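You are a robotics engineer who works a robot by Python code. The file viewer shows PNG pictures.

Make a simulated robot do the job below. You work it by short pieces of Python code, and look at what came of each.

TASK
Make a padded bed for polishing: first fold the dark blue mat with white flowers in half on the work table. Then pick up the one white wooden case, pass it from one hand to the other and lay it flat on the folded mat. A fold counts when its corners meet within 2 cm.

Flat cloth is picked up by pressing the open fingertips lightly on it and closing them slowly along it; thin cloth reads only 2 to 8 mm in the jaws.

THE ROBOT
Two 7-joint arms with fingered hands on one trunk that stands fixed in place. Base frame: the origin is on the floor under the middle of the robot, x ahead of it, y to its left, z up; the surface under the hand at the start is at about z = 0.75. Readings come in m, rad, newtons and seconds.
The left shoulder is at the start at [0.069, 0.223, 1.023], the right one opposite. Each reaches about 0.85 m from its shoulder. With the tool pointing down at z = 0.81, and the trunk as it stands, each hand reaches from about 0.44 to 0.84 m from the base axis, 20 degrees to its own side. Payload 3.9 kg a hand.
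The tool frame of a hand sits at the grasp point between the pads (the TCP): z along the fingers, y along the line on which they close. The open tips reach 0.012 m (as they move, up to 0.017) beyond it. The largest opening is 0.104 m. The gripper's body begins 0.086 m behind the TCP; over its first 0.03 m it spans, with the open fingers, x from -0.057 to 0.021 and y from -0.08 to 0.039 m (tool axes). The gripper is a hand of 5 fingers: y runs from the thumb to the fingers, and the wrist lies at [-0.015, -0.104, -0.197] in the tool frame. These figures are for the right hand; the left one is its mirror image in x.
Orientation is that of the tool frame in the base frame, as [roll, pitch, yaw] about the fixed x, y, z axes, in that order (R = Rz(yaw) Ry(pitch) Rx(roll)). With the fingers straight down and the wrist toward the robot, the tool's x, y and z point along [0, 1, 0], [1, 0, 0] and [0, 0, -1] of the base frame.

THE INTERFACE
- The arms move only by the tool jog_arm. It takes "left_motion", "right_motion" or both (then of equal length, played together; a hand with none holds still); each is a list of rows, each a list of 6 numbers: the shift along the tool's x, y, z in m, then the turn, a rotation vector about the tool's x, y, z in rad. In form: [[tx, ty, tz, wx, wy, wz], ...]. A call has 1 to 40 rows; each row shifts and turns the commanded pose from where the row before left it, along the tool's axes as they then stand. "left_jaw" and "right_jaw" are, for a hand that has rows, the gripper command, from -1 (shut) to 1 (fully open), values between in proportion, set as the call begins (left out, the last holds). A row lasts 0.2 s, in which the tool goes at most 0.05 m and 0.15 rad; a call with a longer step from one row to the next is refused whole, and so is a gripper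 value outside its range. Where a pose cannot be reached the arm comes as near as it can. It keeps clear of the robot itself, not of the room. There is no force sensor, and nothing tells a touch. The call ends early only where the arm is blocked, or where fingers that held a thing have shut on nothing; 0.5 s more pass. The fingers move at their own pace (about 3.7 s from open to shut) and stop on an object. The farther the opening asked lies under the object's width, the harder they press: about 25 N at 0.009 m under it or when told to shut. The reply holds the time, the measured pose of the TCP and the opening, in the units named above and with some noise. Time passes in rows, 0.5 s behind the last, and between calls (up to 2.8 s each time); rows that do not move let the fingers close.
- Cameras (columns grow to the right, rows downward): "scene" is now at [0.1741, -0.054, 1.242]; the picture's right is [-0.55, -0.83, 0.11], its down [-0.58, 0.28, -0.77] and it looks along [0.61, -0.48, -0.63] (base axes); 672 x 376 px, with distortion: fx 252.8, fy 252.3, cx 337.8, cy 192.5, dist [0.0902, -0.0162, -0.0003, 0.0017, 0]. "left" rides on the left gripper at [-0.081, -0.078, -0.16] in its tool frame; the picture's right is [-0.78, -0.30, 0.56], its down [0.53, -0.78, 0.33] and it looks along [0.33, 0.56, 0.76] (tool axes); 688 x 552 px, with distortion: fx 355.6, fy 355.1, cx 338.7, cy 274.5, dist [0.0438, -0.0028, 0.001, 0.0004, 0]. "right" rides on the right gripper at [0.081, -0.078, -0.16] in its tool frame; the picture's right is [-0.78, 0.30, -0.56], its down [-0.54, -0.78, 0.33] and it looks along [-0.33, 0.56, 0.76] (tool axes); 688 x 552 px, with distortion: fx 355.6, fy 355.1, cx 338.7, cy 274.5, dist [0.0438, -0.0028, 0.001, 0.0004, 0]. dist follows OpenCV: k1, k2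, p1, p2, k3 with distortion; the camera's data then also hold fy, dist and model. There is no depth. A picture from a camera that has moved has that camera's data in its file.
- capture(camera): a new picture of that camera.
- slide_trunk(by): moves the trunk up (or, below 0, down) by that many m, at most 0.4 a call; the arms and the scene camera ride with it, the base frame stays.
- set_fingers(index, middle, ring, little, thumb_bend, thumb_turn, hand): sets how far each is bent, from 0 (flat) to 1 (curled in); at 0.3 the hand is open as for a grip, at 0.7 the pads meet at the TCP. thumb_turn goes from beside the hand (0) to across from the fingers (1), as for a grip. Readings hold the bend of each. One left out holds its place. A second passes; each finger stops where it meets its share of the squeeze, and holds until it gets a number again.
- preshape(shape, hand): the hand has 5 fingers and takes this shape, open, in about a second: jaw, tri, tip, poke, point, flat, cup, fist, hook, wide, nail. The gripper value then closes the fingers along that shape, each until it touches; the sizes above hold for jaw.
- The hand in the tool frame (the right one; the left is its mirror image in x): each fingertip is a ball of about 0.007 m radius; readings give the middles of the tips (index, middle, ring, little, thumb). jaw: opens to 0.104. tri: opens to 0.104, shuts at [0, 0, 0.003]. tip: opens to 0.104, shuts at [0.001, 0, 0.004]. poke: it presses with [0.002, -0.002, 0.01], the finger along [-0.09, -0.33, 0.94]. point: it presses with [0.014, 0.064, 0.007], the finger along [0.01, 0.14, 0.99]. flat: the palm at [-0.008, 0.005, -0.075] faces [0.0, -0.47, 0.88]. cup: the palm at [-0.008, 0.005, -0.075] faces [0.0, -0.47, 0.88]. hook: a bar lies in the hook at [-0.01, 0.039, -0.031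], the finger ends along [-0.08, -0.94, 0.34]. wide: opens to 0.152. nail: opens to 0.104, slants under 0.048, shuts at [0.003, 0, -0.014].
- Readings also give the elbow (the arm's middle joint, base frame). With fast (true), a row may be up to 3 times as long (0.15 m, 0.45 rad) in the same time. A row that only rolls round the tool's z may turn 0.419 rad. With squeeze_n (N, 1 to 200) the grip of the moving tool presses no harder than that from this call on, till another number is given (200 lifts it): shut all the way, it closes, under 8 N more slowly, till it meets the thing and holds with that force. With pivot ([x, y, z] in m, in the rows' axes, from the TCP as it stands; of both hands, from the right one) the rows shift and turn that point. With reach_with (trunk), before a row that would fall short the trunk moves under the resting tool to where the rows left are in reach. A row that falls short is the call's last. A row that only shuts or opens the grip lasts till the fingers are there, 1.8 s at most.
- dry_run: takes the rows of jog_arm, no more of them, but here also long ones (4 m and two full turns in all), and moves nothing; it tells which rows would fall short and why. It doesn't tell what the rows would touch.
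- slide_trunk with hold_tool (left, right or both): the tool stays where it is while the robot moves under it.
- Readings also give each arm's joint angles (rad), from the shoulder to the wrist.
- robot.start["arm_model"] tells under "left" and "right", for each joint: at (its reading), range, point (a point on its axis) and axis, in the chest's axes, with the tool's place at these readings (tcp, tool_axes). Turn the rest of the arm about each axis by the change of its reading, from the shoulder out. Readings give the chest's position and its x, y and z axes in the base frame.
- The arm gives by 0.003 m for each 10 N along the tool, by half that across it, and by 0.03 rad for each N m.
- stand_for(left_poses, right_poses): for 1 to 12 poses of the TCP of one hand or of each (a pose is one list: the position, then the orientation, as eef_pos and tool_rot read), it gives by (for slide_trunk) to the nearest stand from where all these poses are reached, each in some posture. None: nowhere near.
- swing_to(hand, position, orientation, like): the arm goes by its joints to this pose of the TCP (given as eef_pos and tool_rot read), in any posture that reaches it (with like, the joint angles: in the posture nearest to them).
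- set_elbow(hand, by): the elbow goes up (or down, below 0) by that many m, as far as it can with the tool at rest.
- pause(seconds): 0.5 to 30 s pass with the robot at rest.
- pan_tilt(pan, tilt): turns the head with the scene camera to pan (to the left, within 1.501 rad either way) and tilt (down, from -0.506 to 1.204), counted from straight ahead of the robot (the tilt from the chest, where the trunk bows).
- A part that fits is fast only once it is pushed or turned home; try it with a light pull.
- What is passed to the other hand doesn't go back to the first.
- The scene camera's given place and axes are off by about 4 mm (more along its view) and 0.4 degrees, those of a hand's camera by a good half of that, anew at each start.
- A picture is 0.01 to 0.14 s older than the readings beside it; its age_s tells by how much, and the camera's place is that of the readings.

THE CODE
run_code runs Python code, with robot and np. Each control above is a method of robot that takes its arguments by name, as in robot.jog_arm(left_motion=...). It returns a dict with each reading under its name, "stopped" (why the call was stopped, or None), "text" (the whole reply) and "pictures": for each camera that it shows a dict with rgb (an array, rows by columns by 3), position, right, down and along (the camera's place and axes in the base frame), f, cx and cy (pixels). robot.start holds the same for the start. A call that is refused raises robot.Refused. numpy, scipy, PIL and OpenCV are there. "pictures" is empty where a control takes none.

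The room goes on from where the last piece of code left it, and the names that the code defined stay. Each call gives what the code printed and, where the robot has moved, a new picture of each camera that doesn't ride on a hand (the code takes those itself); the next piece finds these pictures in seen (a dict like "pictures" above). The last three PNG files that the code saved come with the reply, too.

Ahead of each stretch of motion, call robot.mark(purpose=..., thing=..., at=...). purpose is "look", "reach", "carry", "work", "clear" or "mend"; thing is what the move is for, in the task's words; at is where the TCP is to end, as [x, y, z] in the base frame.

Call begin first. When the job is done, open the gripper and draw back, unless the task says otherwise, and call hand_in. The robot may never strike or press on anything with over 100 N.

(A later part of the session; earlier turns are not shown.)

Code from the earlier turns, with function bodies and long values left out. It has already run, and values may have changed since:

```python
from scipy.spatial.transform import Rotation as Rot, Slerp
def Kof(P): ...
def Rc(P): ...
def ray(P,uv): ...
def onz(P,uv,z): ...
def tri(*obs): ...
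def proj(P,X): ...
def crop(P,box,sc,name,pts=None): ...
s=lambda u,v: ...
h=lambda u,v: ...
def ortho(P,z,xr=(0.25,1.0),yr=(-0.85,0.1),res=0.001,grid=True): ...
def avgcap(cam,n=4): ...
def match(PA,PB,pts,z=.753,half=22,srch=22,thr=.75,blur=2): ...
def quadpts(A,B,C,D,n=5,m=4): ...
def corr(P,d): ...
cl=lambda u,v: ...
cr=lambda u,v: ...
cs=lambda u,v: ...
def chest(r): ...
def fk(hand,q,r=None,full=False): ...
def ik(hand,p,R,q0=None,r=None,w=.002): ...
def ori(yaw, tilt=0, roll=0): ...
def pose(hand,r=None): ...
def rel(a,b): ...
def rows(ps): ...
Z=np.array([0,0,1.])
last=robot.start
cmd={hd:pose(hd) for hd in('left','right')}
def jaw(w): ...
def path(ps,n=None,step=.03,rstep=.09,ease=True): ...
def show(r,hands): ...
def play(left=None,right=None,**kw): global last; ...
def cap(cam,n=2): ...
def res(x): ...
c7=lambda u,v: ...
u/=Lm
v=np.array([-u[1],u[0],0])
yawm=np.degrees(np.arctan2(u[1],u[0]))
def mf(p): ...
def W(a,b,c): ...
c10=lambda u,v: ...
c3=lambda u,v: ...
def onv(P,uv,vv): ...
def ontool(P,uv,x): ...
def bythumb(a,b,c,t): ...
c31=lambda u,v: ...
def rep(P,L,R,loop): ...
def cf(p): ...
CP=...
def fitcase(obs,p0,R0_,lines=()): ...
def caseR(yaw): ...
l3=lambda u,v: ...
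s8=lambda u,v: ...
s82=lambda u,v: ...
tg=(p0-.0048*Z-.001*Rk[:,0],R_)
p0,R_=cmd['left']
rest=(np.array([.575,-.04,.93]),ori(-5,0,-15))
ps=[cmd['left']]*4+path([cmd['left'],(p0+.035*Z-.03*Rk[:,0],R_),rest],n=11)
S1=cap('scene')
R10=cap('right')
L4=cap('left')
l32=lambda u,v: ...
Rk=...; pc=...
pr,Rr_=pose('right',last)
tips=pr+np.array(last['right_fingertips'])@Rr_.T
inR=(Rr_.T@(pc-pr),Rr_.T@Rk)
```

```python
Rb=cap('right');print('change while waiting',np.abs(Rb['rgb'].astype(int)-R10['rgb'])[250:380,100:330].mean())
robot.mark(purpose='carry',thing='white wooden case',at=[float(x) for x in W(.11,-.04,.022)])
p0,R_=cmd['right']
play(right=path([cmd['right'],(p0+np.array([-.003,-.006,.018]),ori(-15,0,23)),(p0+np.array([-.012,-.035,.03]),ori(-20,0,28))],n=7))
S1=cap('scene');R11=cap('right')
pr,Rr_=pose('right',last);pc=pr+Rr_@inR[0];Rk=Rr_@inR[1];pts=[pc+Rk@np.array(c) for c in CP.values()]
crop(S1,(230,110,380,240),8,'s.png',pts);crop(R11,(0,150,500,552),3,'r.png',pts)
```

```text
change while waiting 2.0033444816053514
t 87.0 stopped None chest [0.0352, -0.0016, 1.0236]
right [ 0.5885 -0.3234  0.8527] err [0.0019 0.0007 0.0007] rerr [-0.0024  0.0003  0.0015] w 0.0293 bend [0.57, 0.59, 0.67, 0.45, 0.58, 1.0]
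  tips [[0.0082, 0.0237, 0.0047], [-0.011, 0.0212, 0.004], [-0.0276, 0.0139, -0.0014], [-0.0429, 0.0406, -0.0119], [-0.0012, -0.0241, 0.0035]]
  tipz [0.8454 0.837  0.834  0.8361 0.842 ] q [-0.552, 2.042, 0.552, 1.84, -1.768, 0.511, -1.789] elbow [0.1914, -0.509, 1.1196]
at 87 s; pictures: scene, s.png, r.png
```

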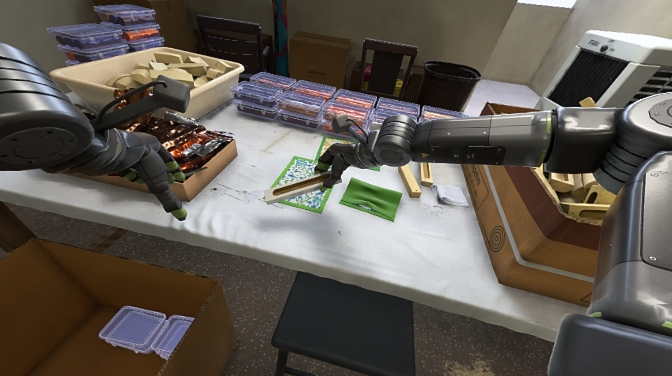

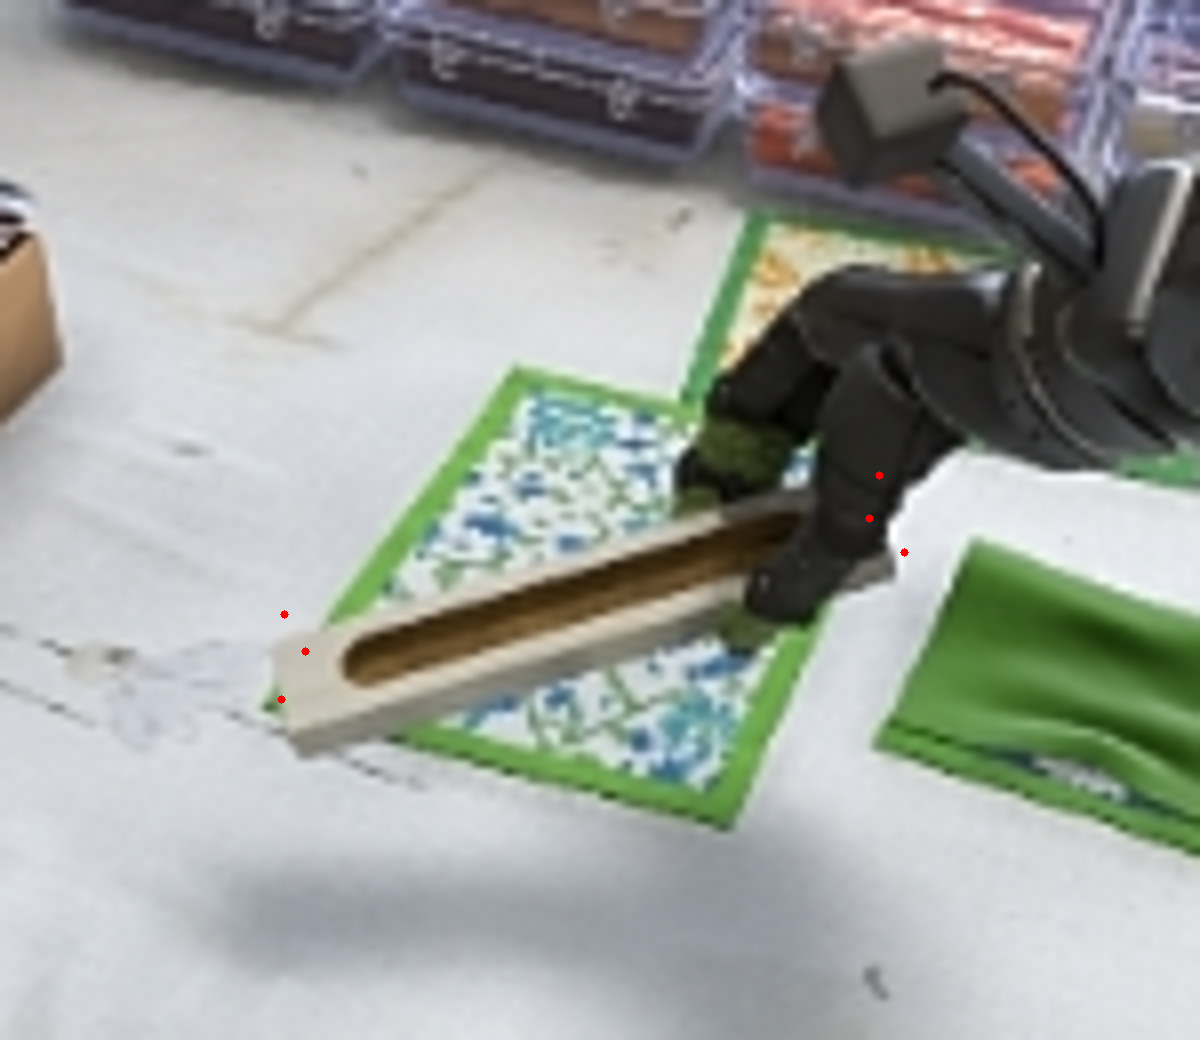

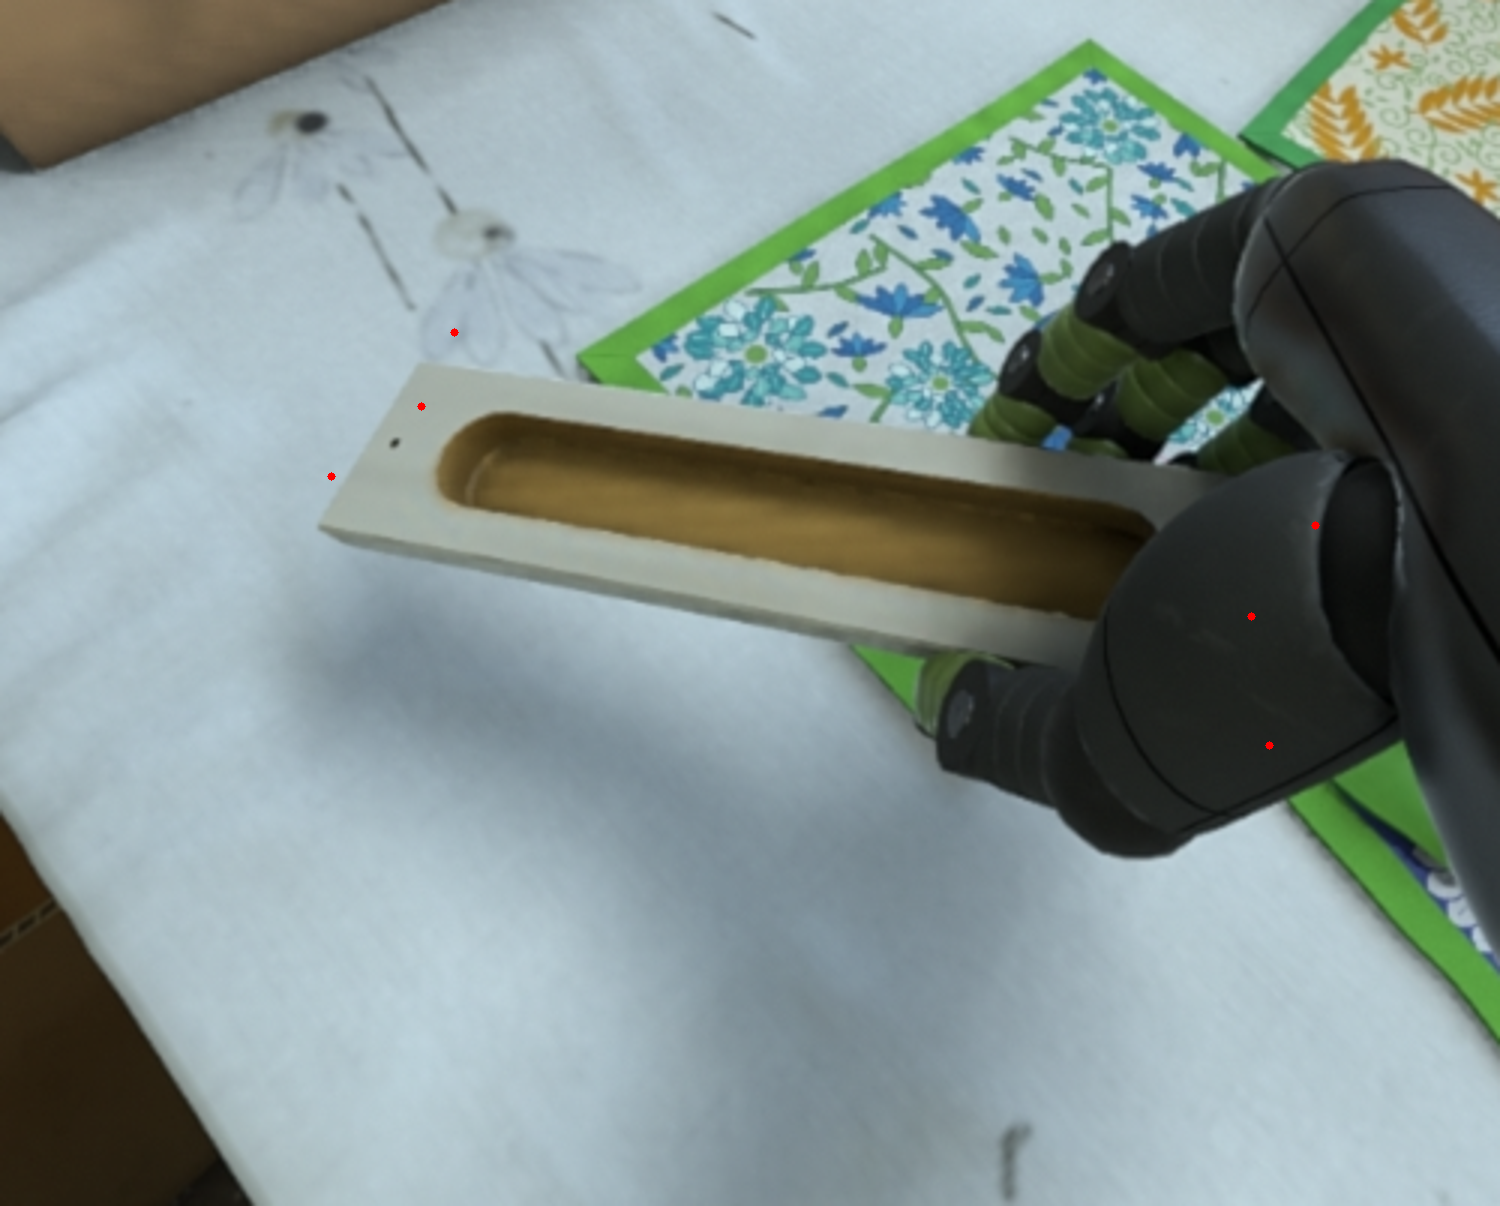

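```python
pc,Rk=fitcase([(R11,'hA',c3(395,442)),(R11,'Af',c3(416,364)),(R11,'An',c3(317,524)),(S1,'An',s82(290,735)),(S1,'Af',s82(272,640))],pc,Rk,
 [(R11,'Af','Bf',c3(1222,475)),(R11,'Af','Bf',c3(860,422)),(R11,'An','Bn',c3(1040,660)),(S1,'Af','Bf',s82(760,498))])
print(pc,Rot.from_matrix(Rk).as_euler('xyz',degrees=True))
tips=pr+np.array(last['right_fingertips'])@Rr_.T
print('tips in case',(tips-pc)@Rk);print('low end',pc+Rk@np.array([-.0935,0,-.0215]))
inR=(Rr_.T@(pc-pr),Rr_.T@Rk)
print(Rot.from_matrix(ori(0).T@caseR(0)@inR[1].T).as_rotvec(degrees=True))
low=np.array([-.0935,0,-.0215])
def place(pitch,hl,uu=.108,vv=.0935):
    Rk=caseR(yawm)@Rot.from_euler('y',-pitch,degrees=True).as_matrix();pc=W(uu,vv,hl)-Rk@low;Rt=Rk@inR[1].T;return (pc-Rt@inR[0],Rt)
for pit in (18,10,0):
    q=last['right_joint angles']
    for P in path([cmd['right'],place(pit,.035),place(pit,.005)],n=8): q,e=ik('right',*P,q,last)
    pts=fk('right',q,last,True)[2];seg=np.linspace(pts[3],pts[5],30);edge=np.linspace([.22,-.57,.96],[.5,-.87,.96],40)
    print(pit,P[0],q,e,pts[[3,5]].ravel(),np.linalg.norm(seg[:,None]-edge,axis=2).min())
```

```text
res [ 0.2  0.6  0.2 -0.8 -0.2  0.2 -0.7 -0.2 -0.1 -0.1  0.1 -0.4  0.1  0.2]
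[ 0.6061 -0.2827  0.8451] [   5.6504  -15.4762 -107.1587]
tips in case [[ 0.0365  0.019  -0.0044]
 [ 0.0508  0.0144 -0.0167]
 [ 0.0661  0.0055 -0.0232]
 [ 0.0858  0.0308 -0.029 ]
 [ 0.0417 -0.0294 -0.0046]]
low end [ 0.633  -0.2027  0.7995]
[ 4.9594 43.2938  5.1701]
18 [ 0.5311 -0.4954  0.8166] [-0.3579  1.6694  0.4483  1.8365 -2.0703  0.9557 -1.4609] 0.0 [ 0.11   -0.5474  1.0405  0.4011 -0.4749  0.9975] 0.08142283329293803
10 [ 0.5256 -0.4997  0.7985] [-0.3674  1.5012  0.4723  1.8531 -2.1449  0.8574 -1.4851] 0.0 [ 0.08   -0.5497  0.9948  0.3764 -0.4942  0.9651] 0.05051310762777373
0 [ 0.5215 -0.5029  0.7748] [-0.3511  1.3314  0.4409  1.8369 -2.1911  0.6853 -1.5249] 0.0 [ 0.0506 -0.5426  0.9478  0.3509 -0.5141  0.9191] 0.05156025848484332
at 87 s; pictures: none, as the robot has not moved
```

```python
tg=place(20,.018);print(tg[0],Rot.from_matrix(ori(yawm).T@tg[1]).as_rotvec(degrees=True))
ps=path([cmd['right'],tg],n=12)
ps=[(p+Z*.008*np.sin(np.pi*i/12),R) for i,(p,R) in enumerate(ps)]
play(right=ps)
S1=cap('scene');R11=cap('right');L4=cap('left')
pr,Rr_=pose('right',last);pc=pr+Rr_@inR[0];Rk=Rr_@inR[1];pts=[pc+Rk@np.array(c) for c in CP.values()]
crop(S1,(310,140,440,250),10,'s.png',pts);crop(R11,(0,150,500,552),3,'r.png',pts)
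```

```text
[ 0.5328 -0.4941  0.8339] [ 3.919  23.3196  5.8522]
t 89.9 stopped None chest [0.0334, -0.0027, 1.0233]
right [ 0.5318 -0.4947  0.8337] err [-0.001  -0.0006 -0.0002] rerr [-0.0037  0.0052  0.0036] w 0.0292 bend [0.57, 0.6, 0.67, 0.45, 0.57, 1.0]
  tips [[0.0082, 0.0237, 0.0047], [-0.011, 0.0212, 0.004], [-0.0276, 0.0139, -0.0014], [-0.0429, 0.0406, -0.0119], [0.0003, -0.0239, 0.0026]]
  tipz [0.8236 0.8169 0.8159 0.8172 0.8265] q [-0.284, 1.717, 0.408, 1.84, -2.026, 1.007, -1.47] elbow [0.1134, -0.544, 1.0557]
at 90 s; pictures: scene, s.png, r.png
```

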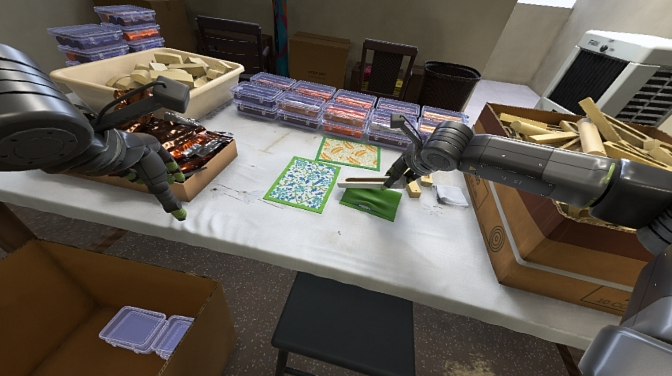

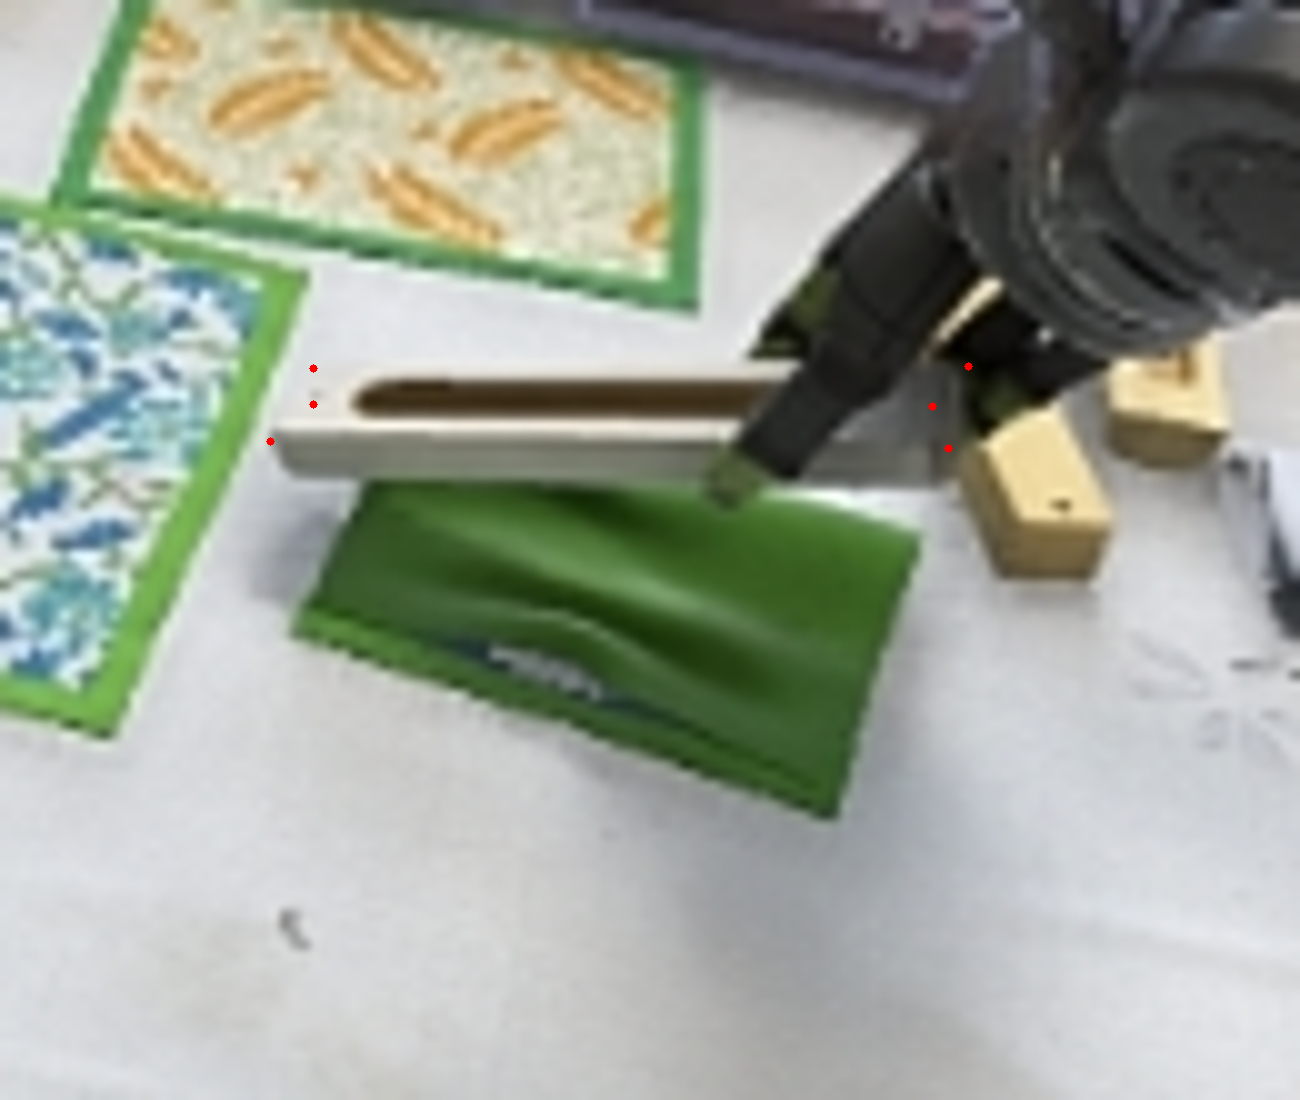

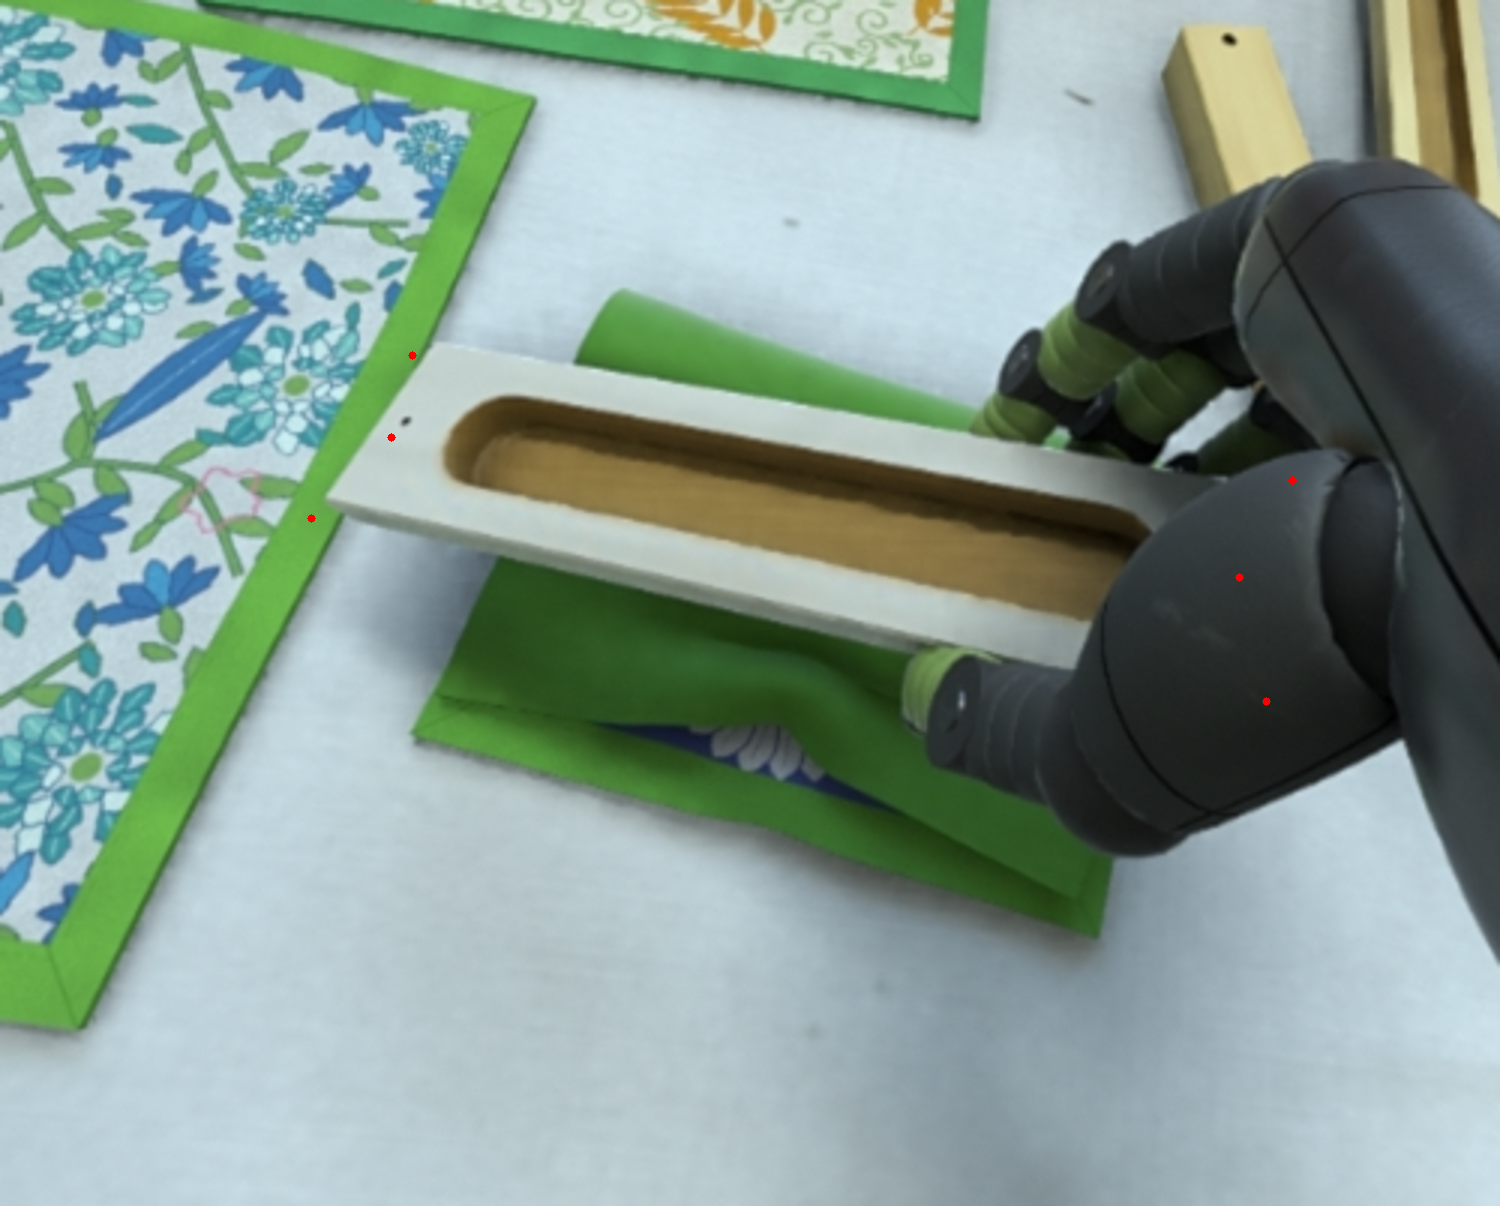

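```python
last=robot.set_elbow(hand='right',by=.06);show(last,['right'])
S1=cap('scene');R11=cap('right')
pr,Rr_=pose('right',last);pc=pr+Rr_@inR[0];Rk=Rr_@inR[1];pts=[pc+Rk@np.array(c) for c in CP.values()]
crop(S1,(310,140,440,250),10,'s.png');crop(R11,(0,150,500,552),3,'r.png')
```

```text
t 90.9 stopped None chest [0.0334, -0.0026, 1.025]
right [ 0.532  -0.4944  0.8334] err [-0.0008 -0.0003 -0.0005] rerr [-0.0037  0.0032  0.0038] w 0.0292 bend [0.57, 0.6, 0.67, 0.45, 0.57, 1.0]
  tips [[0.0072, 0.0234, 0.0041], [-0.011, 0.0212, 0.004], [-0.0265, 0.0132, -0.0009], [-0.0429, 0.0406, -0.0119], [0.0003, -0.0239, 0.0026]]
  tipz [0.8235 0.8166 0.8157 0.8169 0.8262] q [-0.099, 1.899, 0.068, 1.84, -1.951, 0.822, -1.367] elbow [0.1226, -0.5333, 1.1114]
at 91 s; pictures: scene, s.png, r.png
```

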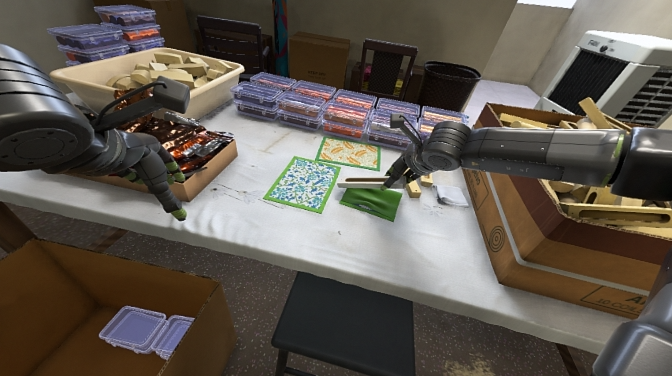

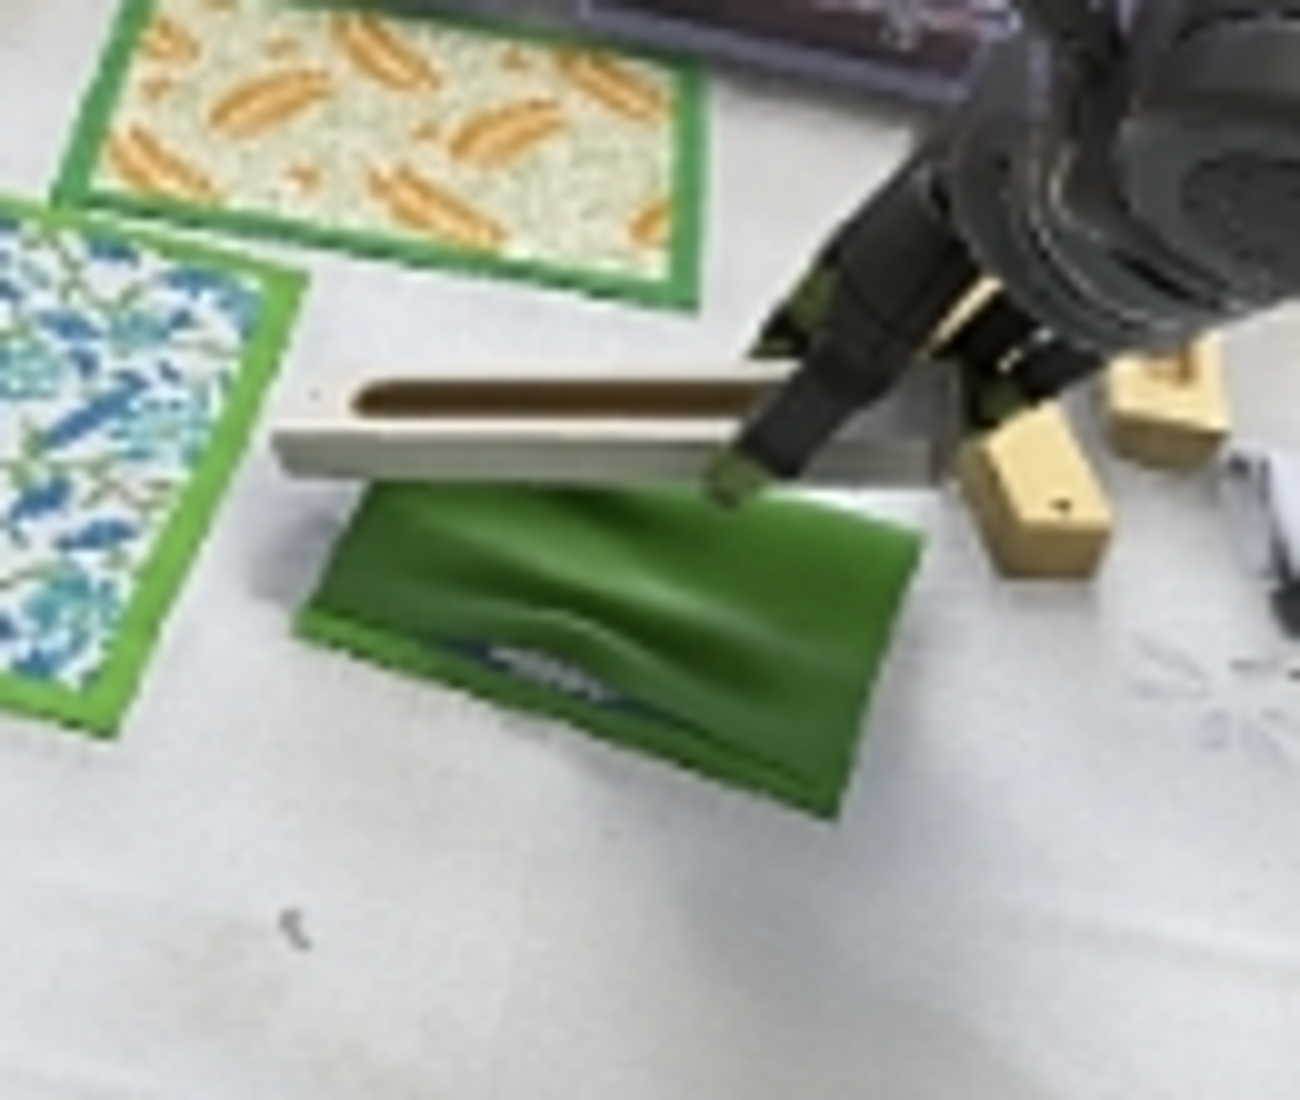

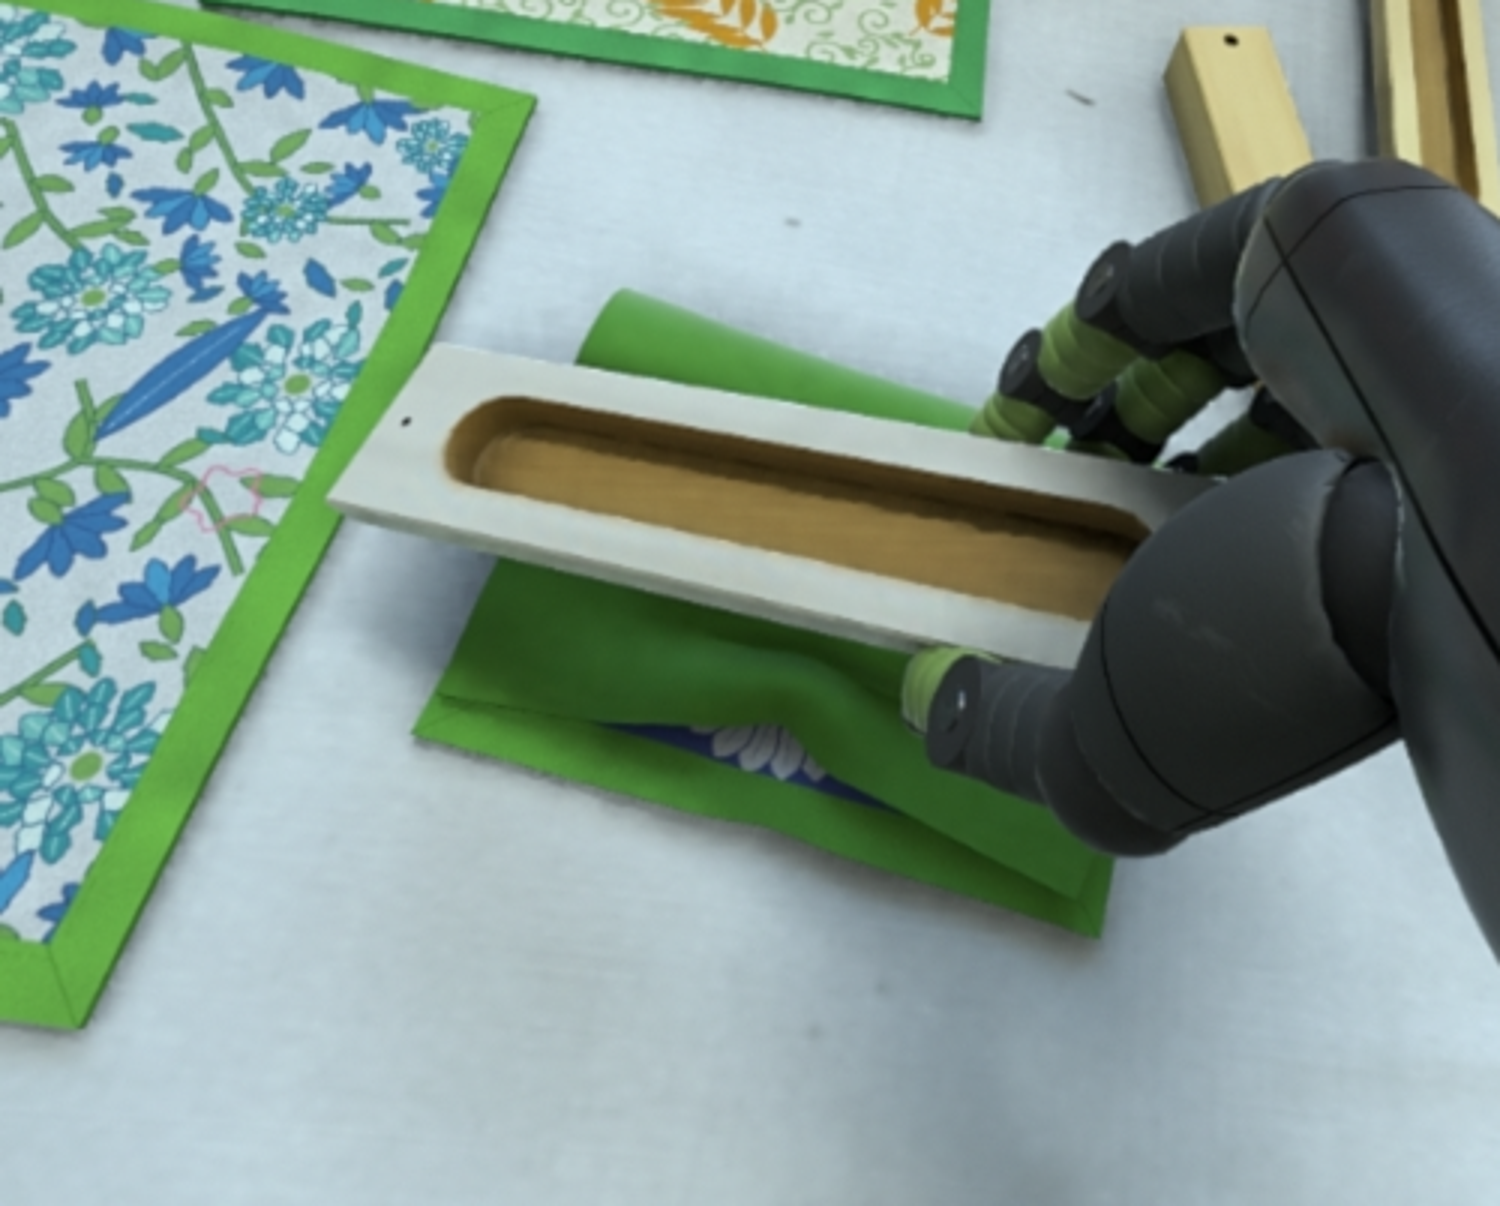

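```python
pc,Rk=fitcase([(R11,'hA',c3(406,421)),(R11,'Af',c3(433,343)),(R11,'An',c3(324,497)),(S1,'An',c10(272,432)),(S1,'hA',c10(316,394)),(S1,'Bn',c10(945,440))],pc,Rk,
 [(R11,'Af','Bf',c3(1222,477)),(R11,'Af','Bf',c3(860,412)),(R11,'An','Bn',c3(1040,660)),(S1,'Af','Bf',c10(790,357)),(S1,'An','Bn',c10(600,436))])
print(mf(pc),Rot.from_matrix(caseR(yawm).T@Rk).as_euler('xyz',degrees=True))
tips=pr+np.array(last['right_fingertips'])@Rr_.T
print('tips in case',(tips-pc)@Rk);print('low end',mf(pc+Rk@low),'tips',mf(tips),'tcp',mf(pr))
```

```text
res [ 0.1 -0.1  0.  -0.4 -0.2  0.   0.4  0.2  0.6  0.5 -0.1 -0.2  0.5 -0.5 -0.1 -0.6 -0. ]
[0.1085 0.0123 0.0721] [ -1.0319 -21.5742  -3.0356]
tips in case [[ 0.036   0.02   -0.0072]
 [ 0.0489  0.0168 -0.0198]
 [ 0.0633  0.0082 -0.0267]
 [ 0.0828  0.0351 -0.0325]
 [ 0.0417 -0.0275 -0.0075]]
low end [0.1123 0.0913 0.0177] tips [[ 0.1264 -0.0249  0.0783]
 [ 0.1221 -0.0413  0.0714]
 [ 0.1126 -0.0567  0.0704]
 [ 0.1383 -0.0785  0.0717]
 [ 0.0787 -0.0275  0.0809]] tcp [ 0.1025 -0.031   0.0812]
at 91 s; pictures: none, as the robot has not moved
```

```python
p0,R_=cmd['right'];Rz=Rot.from_euler('z',1.5,degrees=True).as_matrix()
play(right=path([cmd['right'],(p0-.0185*Z-.002*u,Rz@R_)],n=4))
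last=robot.set_fingers(ring=.53,hand='right');show(last,['right'])
S1=cap('scene');R11=cap('right')
crop(S1,(310,140,440,250),10,'s.png');crop(R11,(0,150,500,552),3,'r.png')
```

```text
t 92.0 stopped None chest [0.0334, -0.0029, 1.025]
right [ 0.5313 -0.4918  0.8157] err [-0.0003  0.0007  0.0003] rerr [-0.0018  0.0008 -0.0004] w 0.0292 bend [0.57, 0.6, 0.67, 0.45, 0.57, 1.0]
  tips [[0.0072, 0.0234, 0.0041], [-0.011, 0.0212, 0.004], [-0.0279, 0.0126, -0.0012], [-0.0429, 0.0406, -0.0119], [0.0003, -0.0239, 0.0026]]
  tipz [0.8058 0.7989 0.7978 0.7993 0.8085] q [-0.154, 1.887, 0.079, 1.841, -1.998, 0.782, -1.351] elbow [0.1256, -0.5361, 1.108]
t 92.9 stopped None chest [0.0333, -0.0029, 1.025]
right [ 0.5313 -0.492   0.8157] err [-0.0003  0.0005  0.0003] rerr [-0.0034  0.0007 -0.0013] w 0.0335 bend [0.56, 0.6, 0.53, 0.45, 0.57, 1.0]
  tips [[0.0046, 0.0246, 0.0037], [-0.011, 0.0212, 0.004], [-0.0275, 0.0285, 0.0012], [-0.0429, 0.0406, -0.0119], [0.0022, -0.0237, 0.0031]]
  tipz [0.8051 0.799  0.7944 0.7994 0.8087] q [-0.154, 1.887, 0.079, 1.841, -1.998, 0.782, -1.353] elbow [0.1256, -0.5361, 1.108]
at 93 s; pictures: scene, s.png, r.png
```

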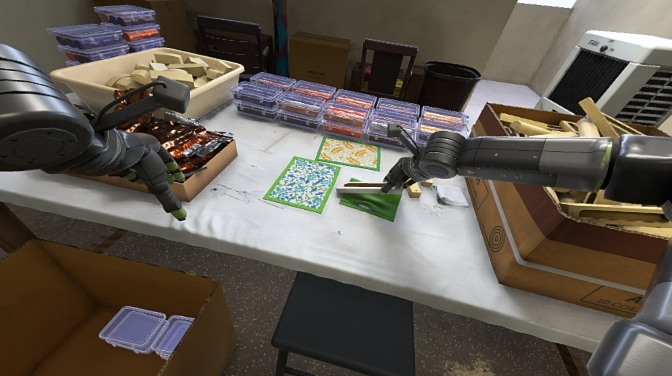

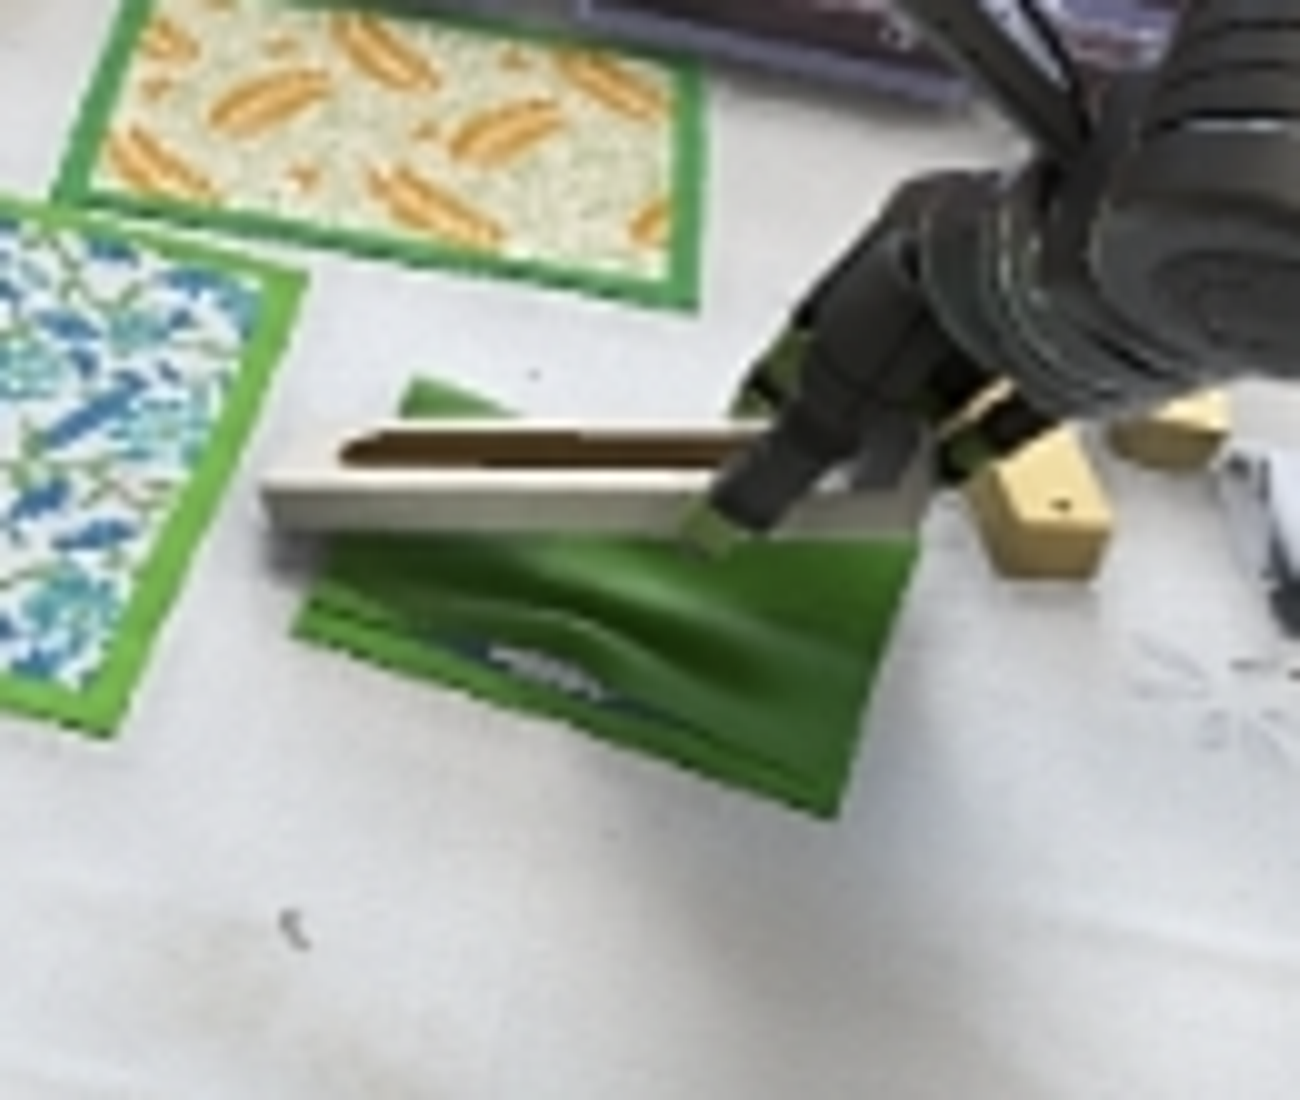

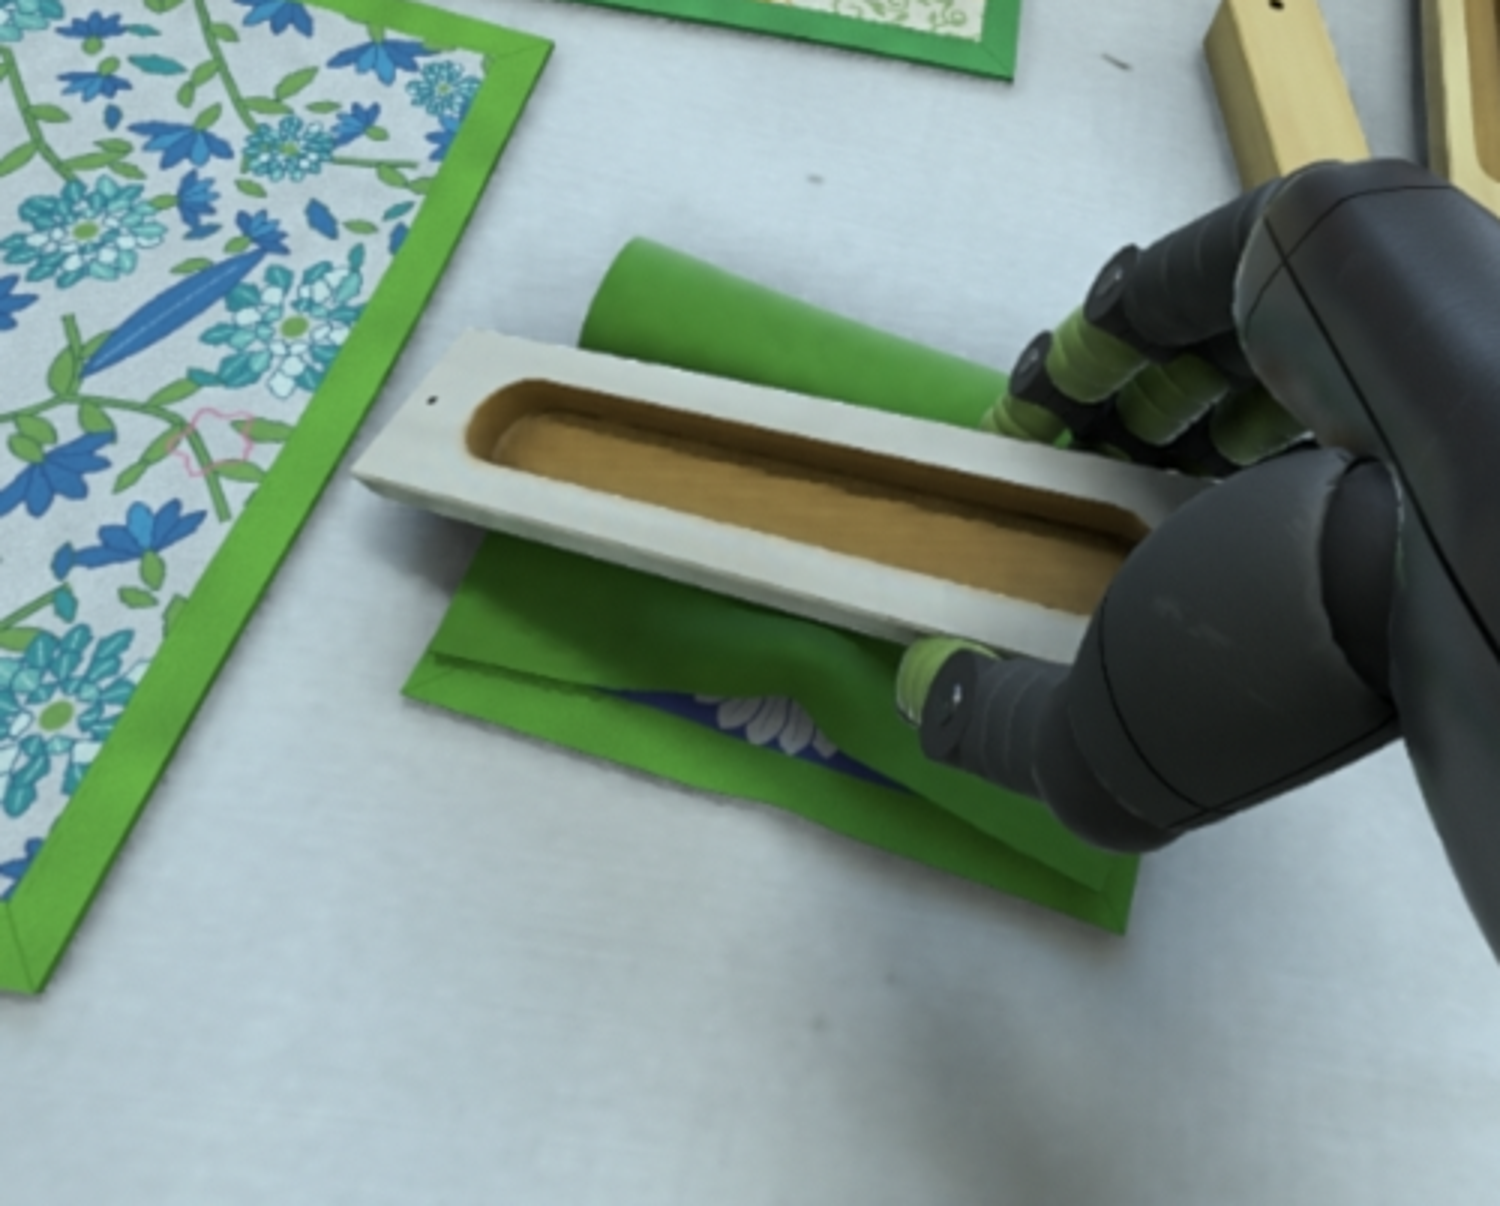

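```python
P0,Rs=cmd['right']
def arc(a):
    f=lambda t:np.array([.119*np.cos(t)-.014*np.sin(t),.119*np.sin(t)+.014*np.cos(t)])
    d=f(np.radians(a))-f(np.radians(21.6));k=1-a/21.6
    return (P0-d[0]*v+d[1]*Z+k*.002*u,Rs@Rot.from_rotvec([-2*k,-2*k,0],degrees=True).as_matrix())
play(right=[arc(a) for a in (21.6,20,17,14,11,8.5,7)])
S1=cap('scene');R11=cap('right')
crop(S1,(310,140,440,250),10,'s.png');crop(R11,(0,150,500,552),3,'r.png')
```

```text
t 94.4 stopped None chest [0.0333, -0.0028, 1.025]
right [ 0.5258 -0.5011  0.7869] err [ 0.002  -0.0008 -0.0001] rerr [ 0.0027  0.0021 -0.0032] w 0.0335 bend [0.56, 0.59, 0.53, 0.45, 0.57, 1.0]
  tips [[0.0046, 0.0246, 0.0037], [-0.011, 0.0212, 0.004], [-0.0275, 0.0285, 0.0012], [-0.0429, 0.0406, -0.0119], [0.0033, -0.0227, 0.003]]
  tipz [0.7766 0.7707 0.7667 0.7723 0.7799] q [-0.216, 1.862, 0.073, 1.84, -2.1, 0.759, -1.297] elbow [0.1276, -0.5356, 1.0958]
at 94 s; pictures: scene, s.png, r.png
```

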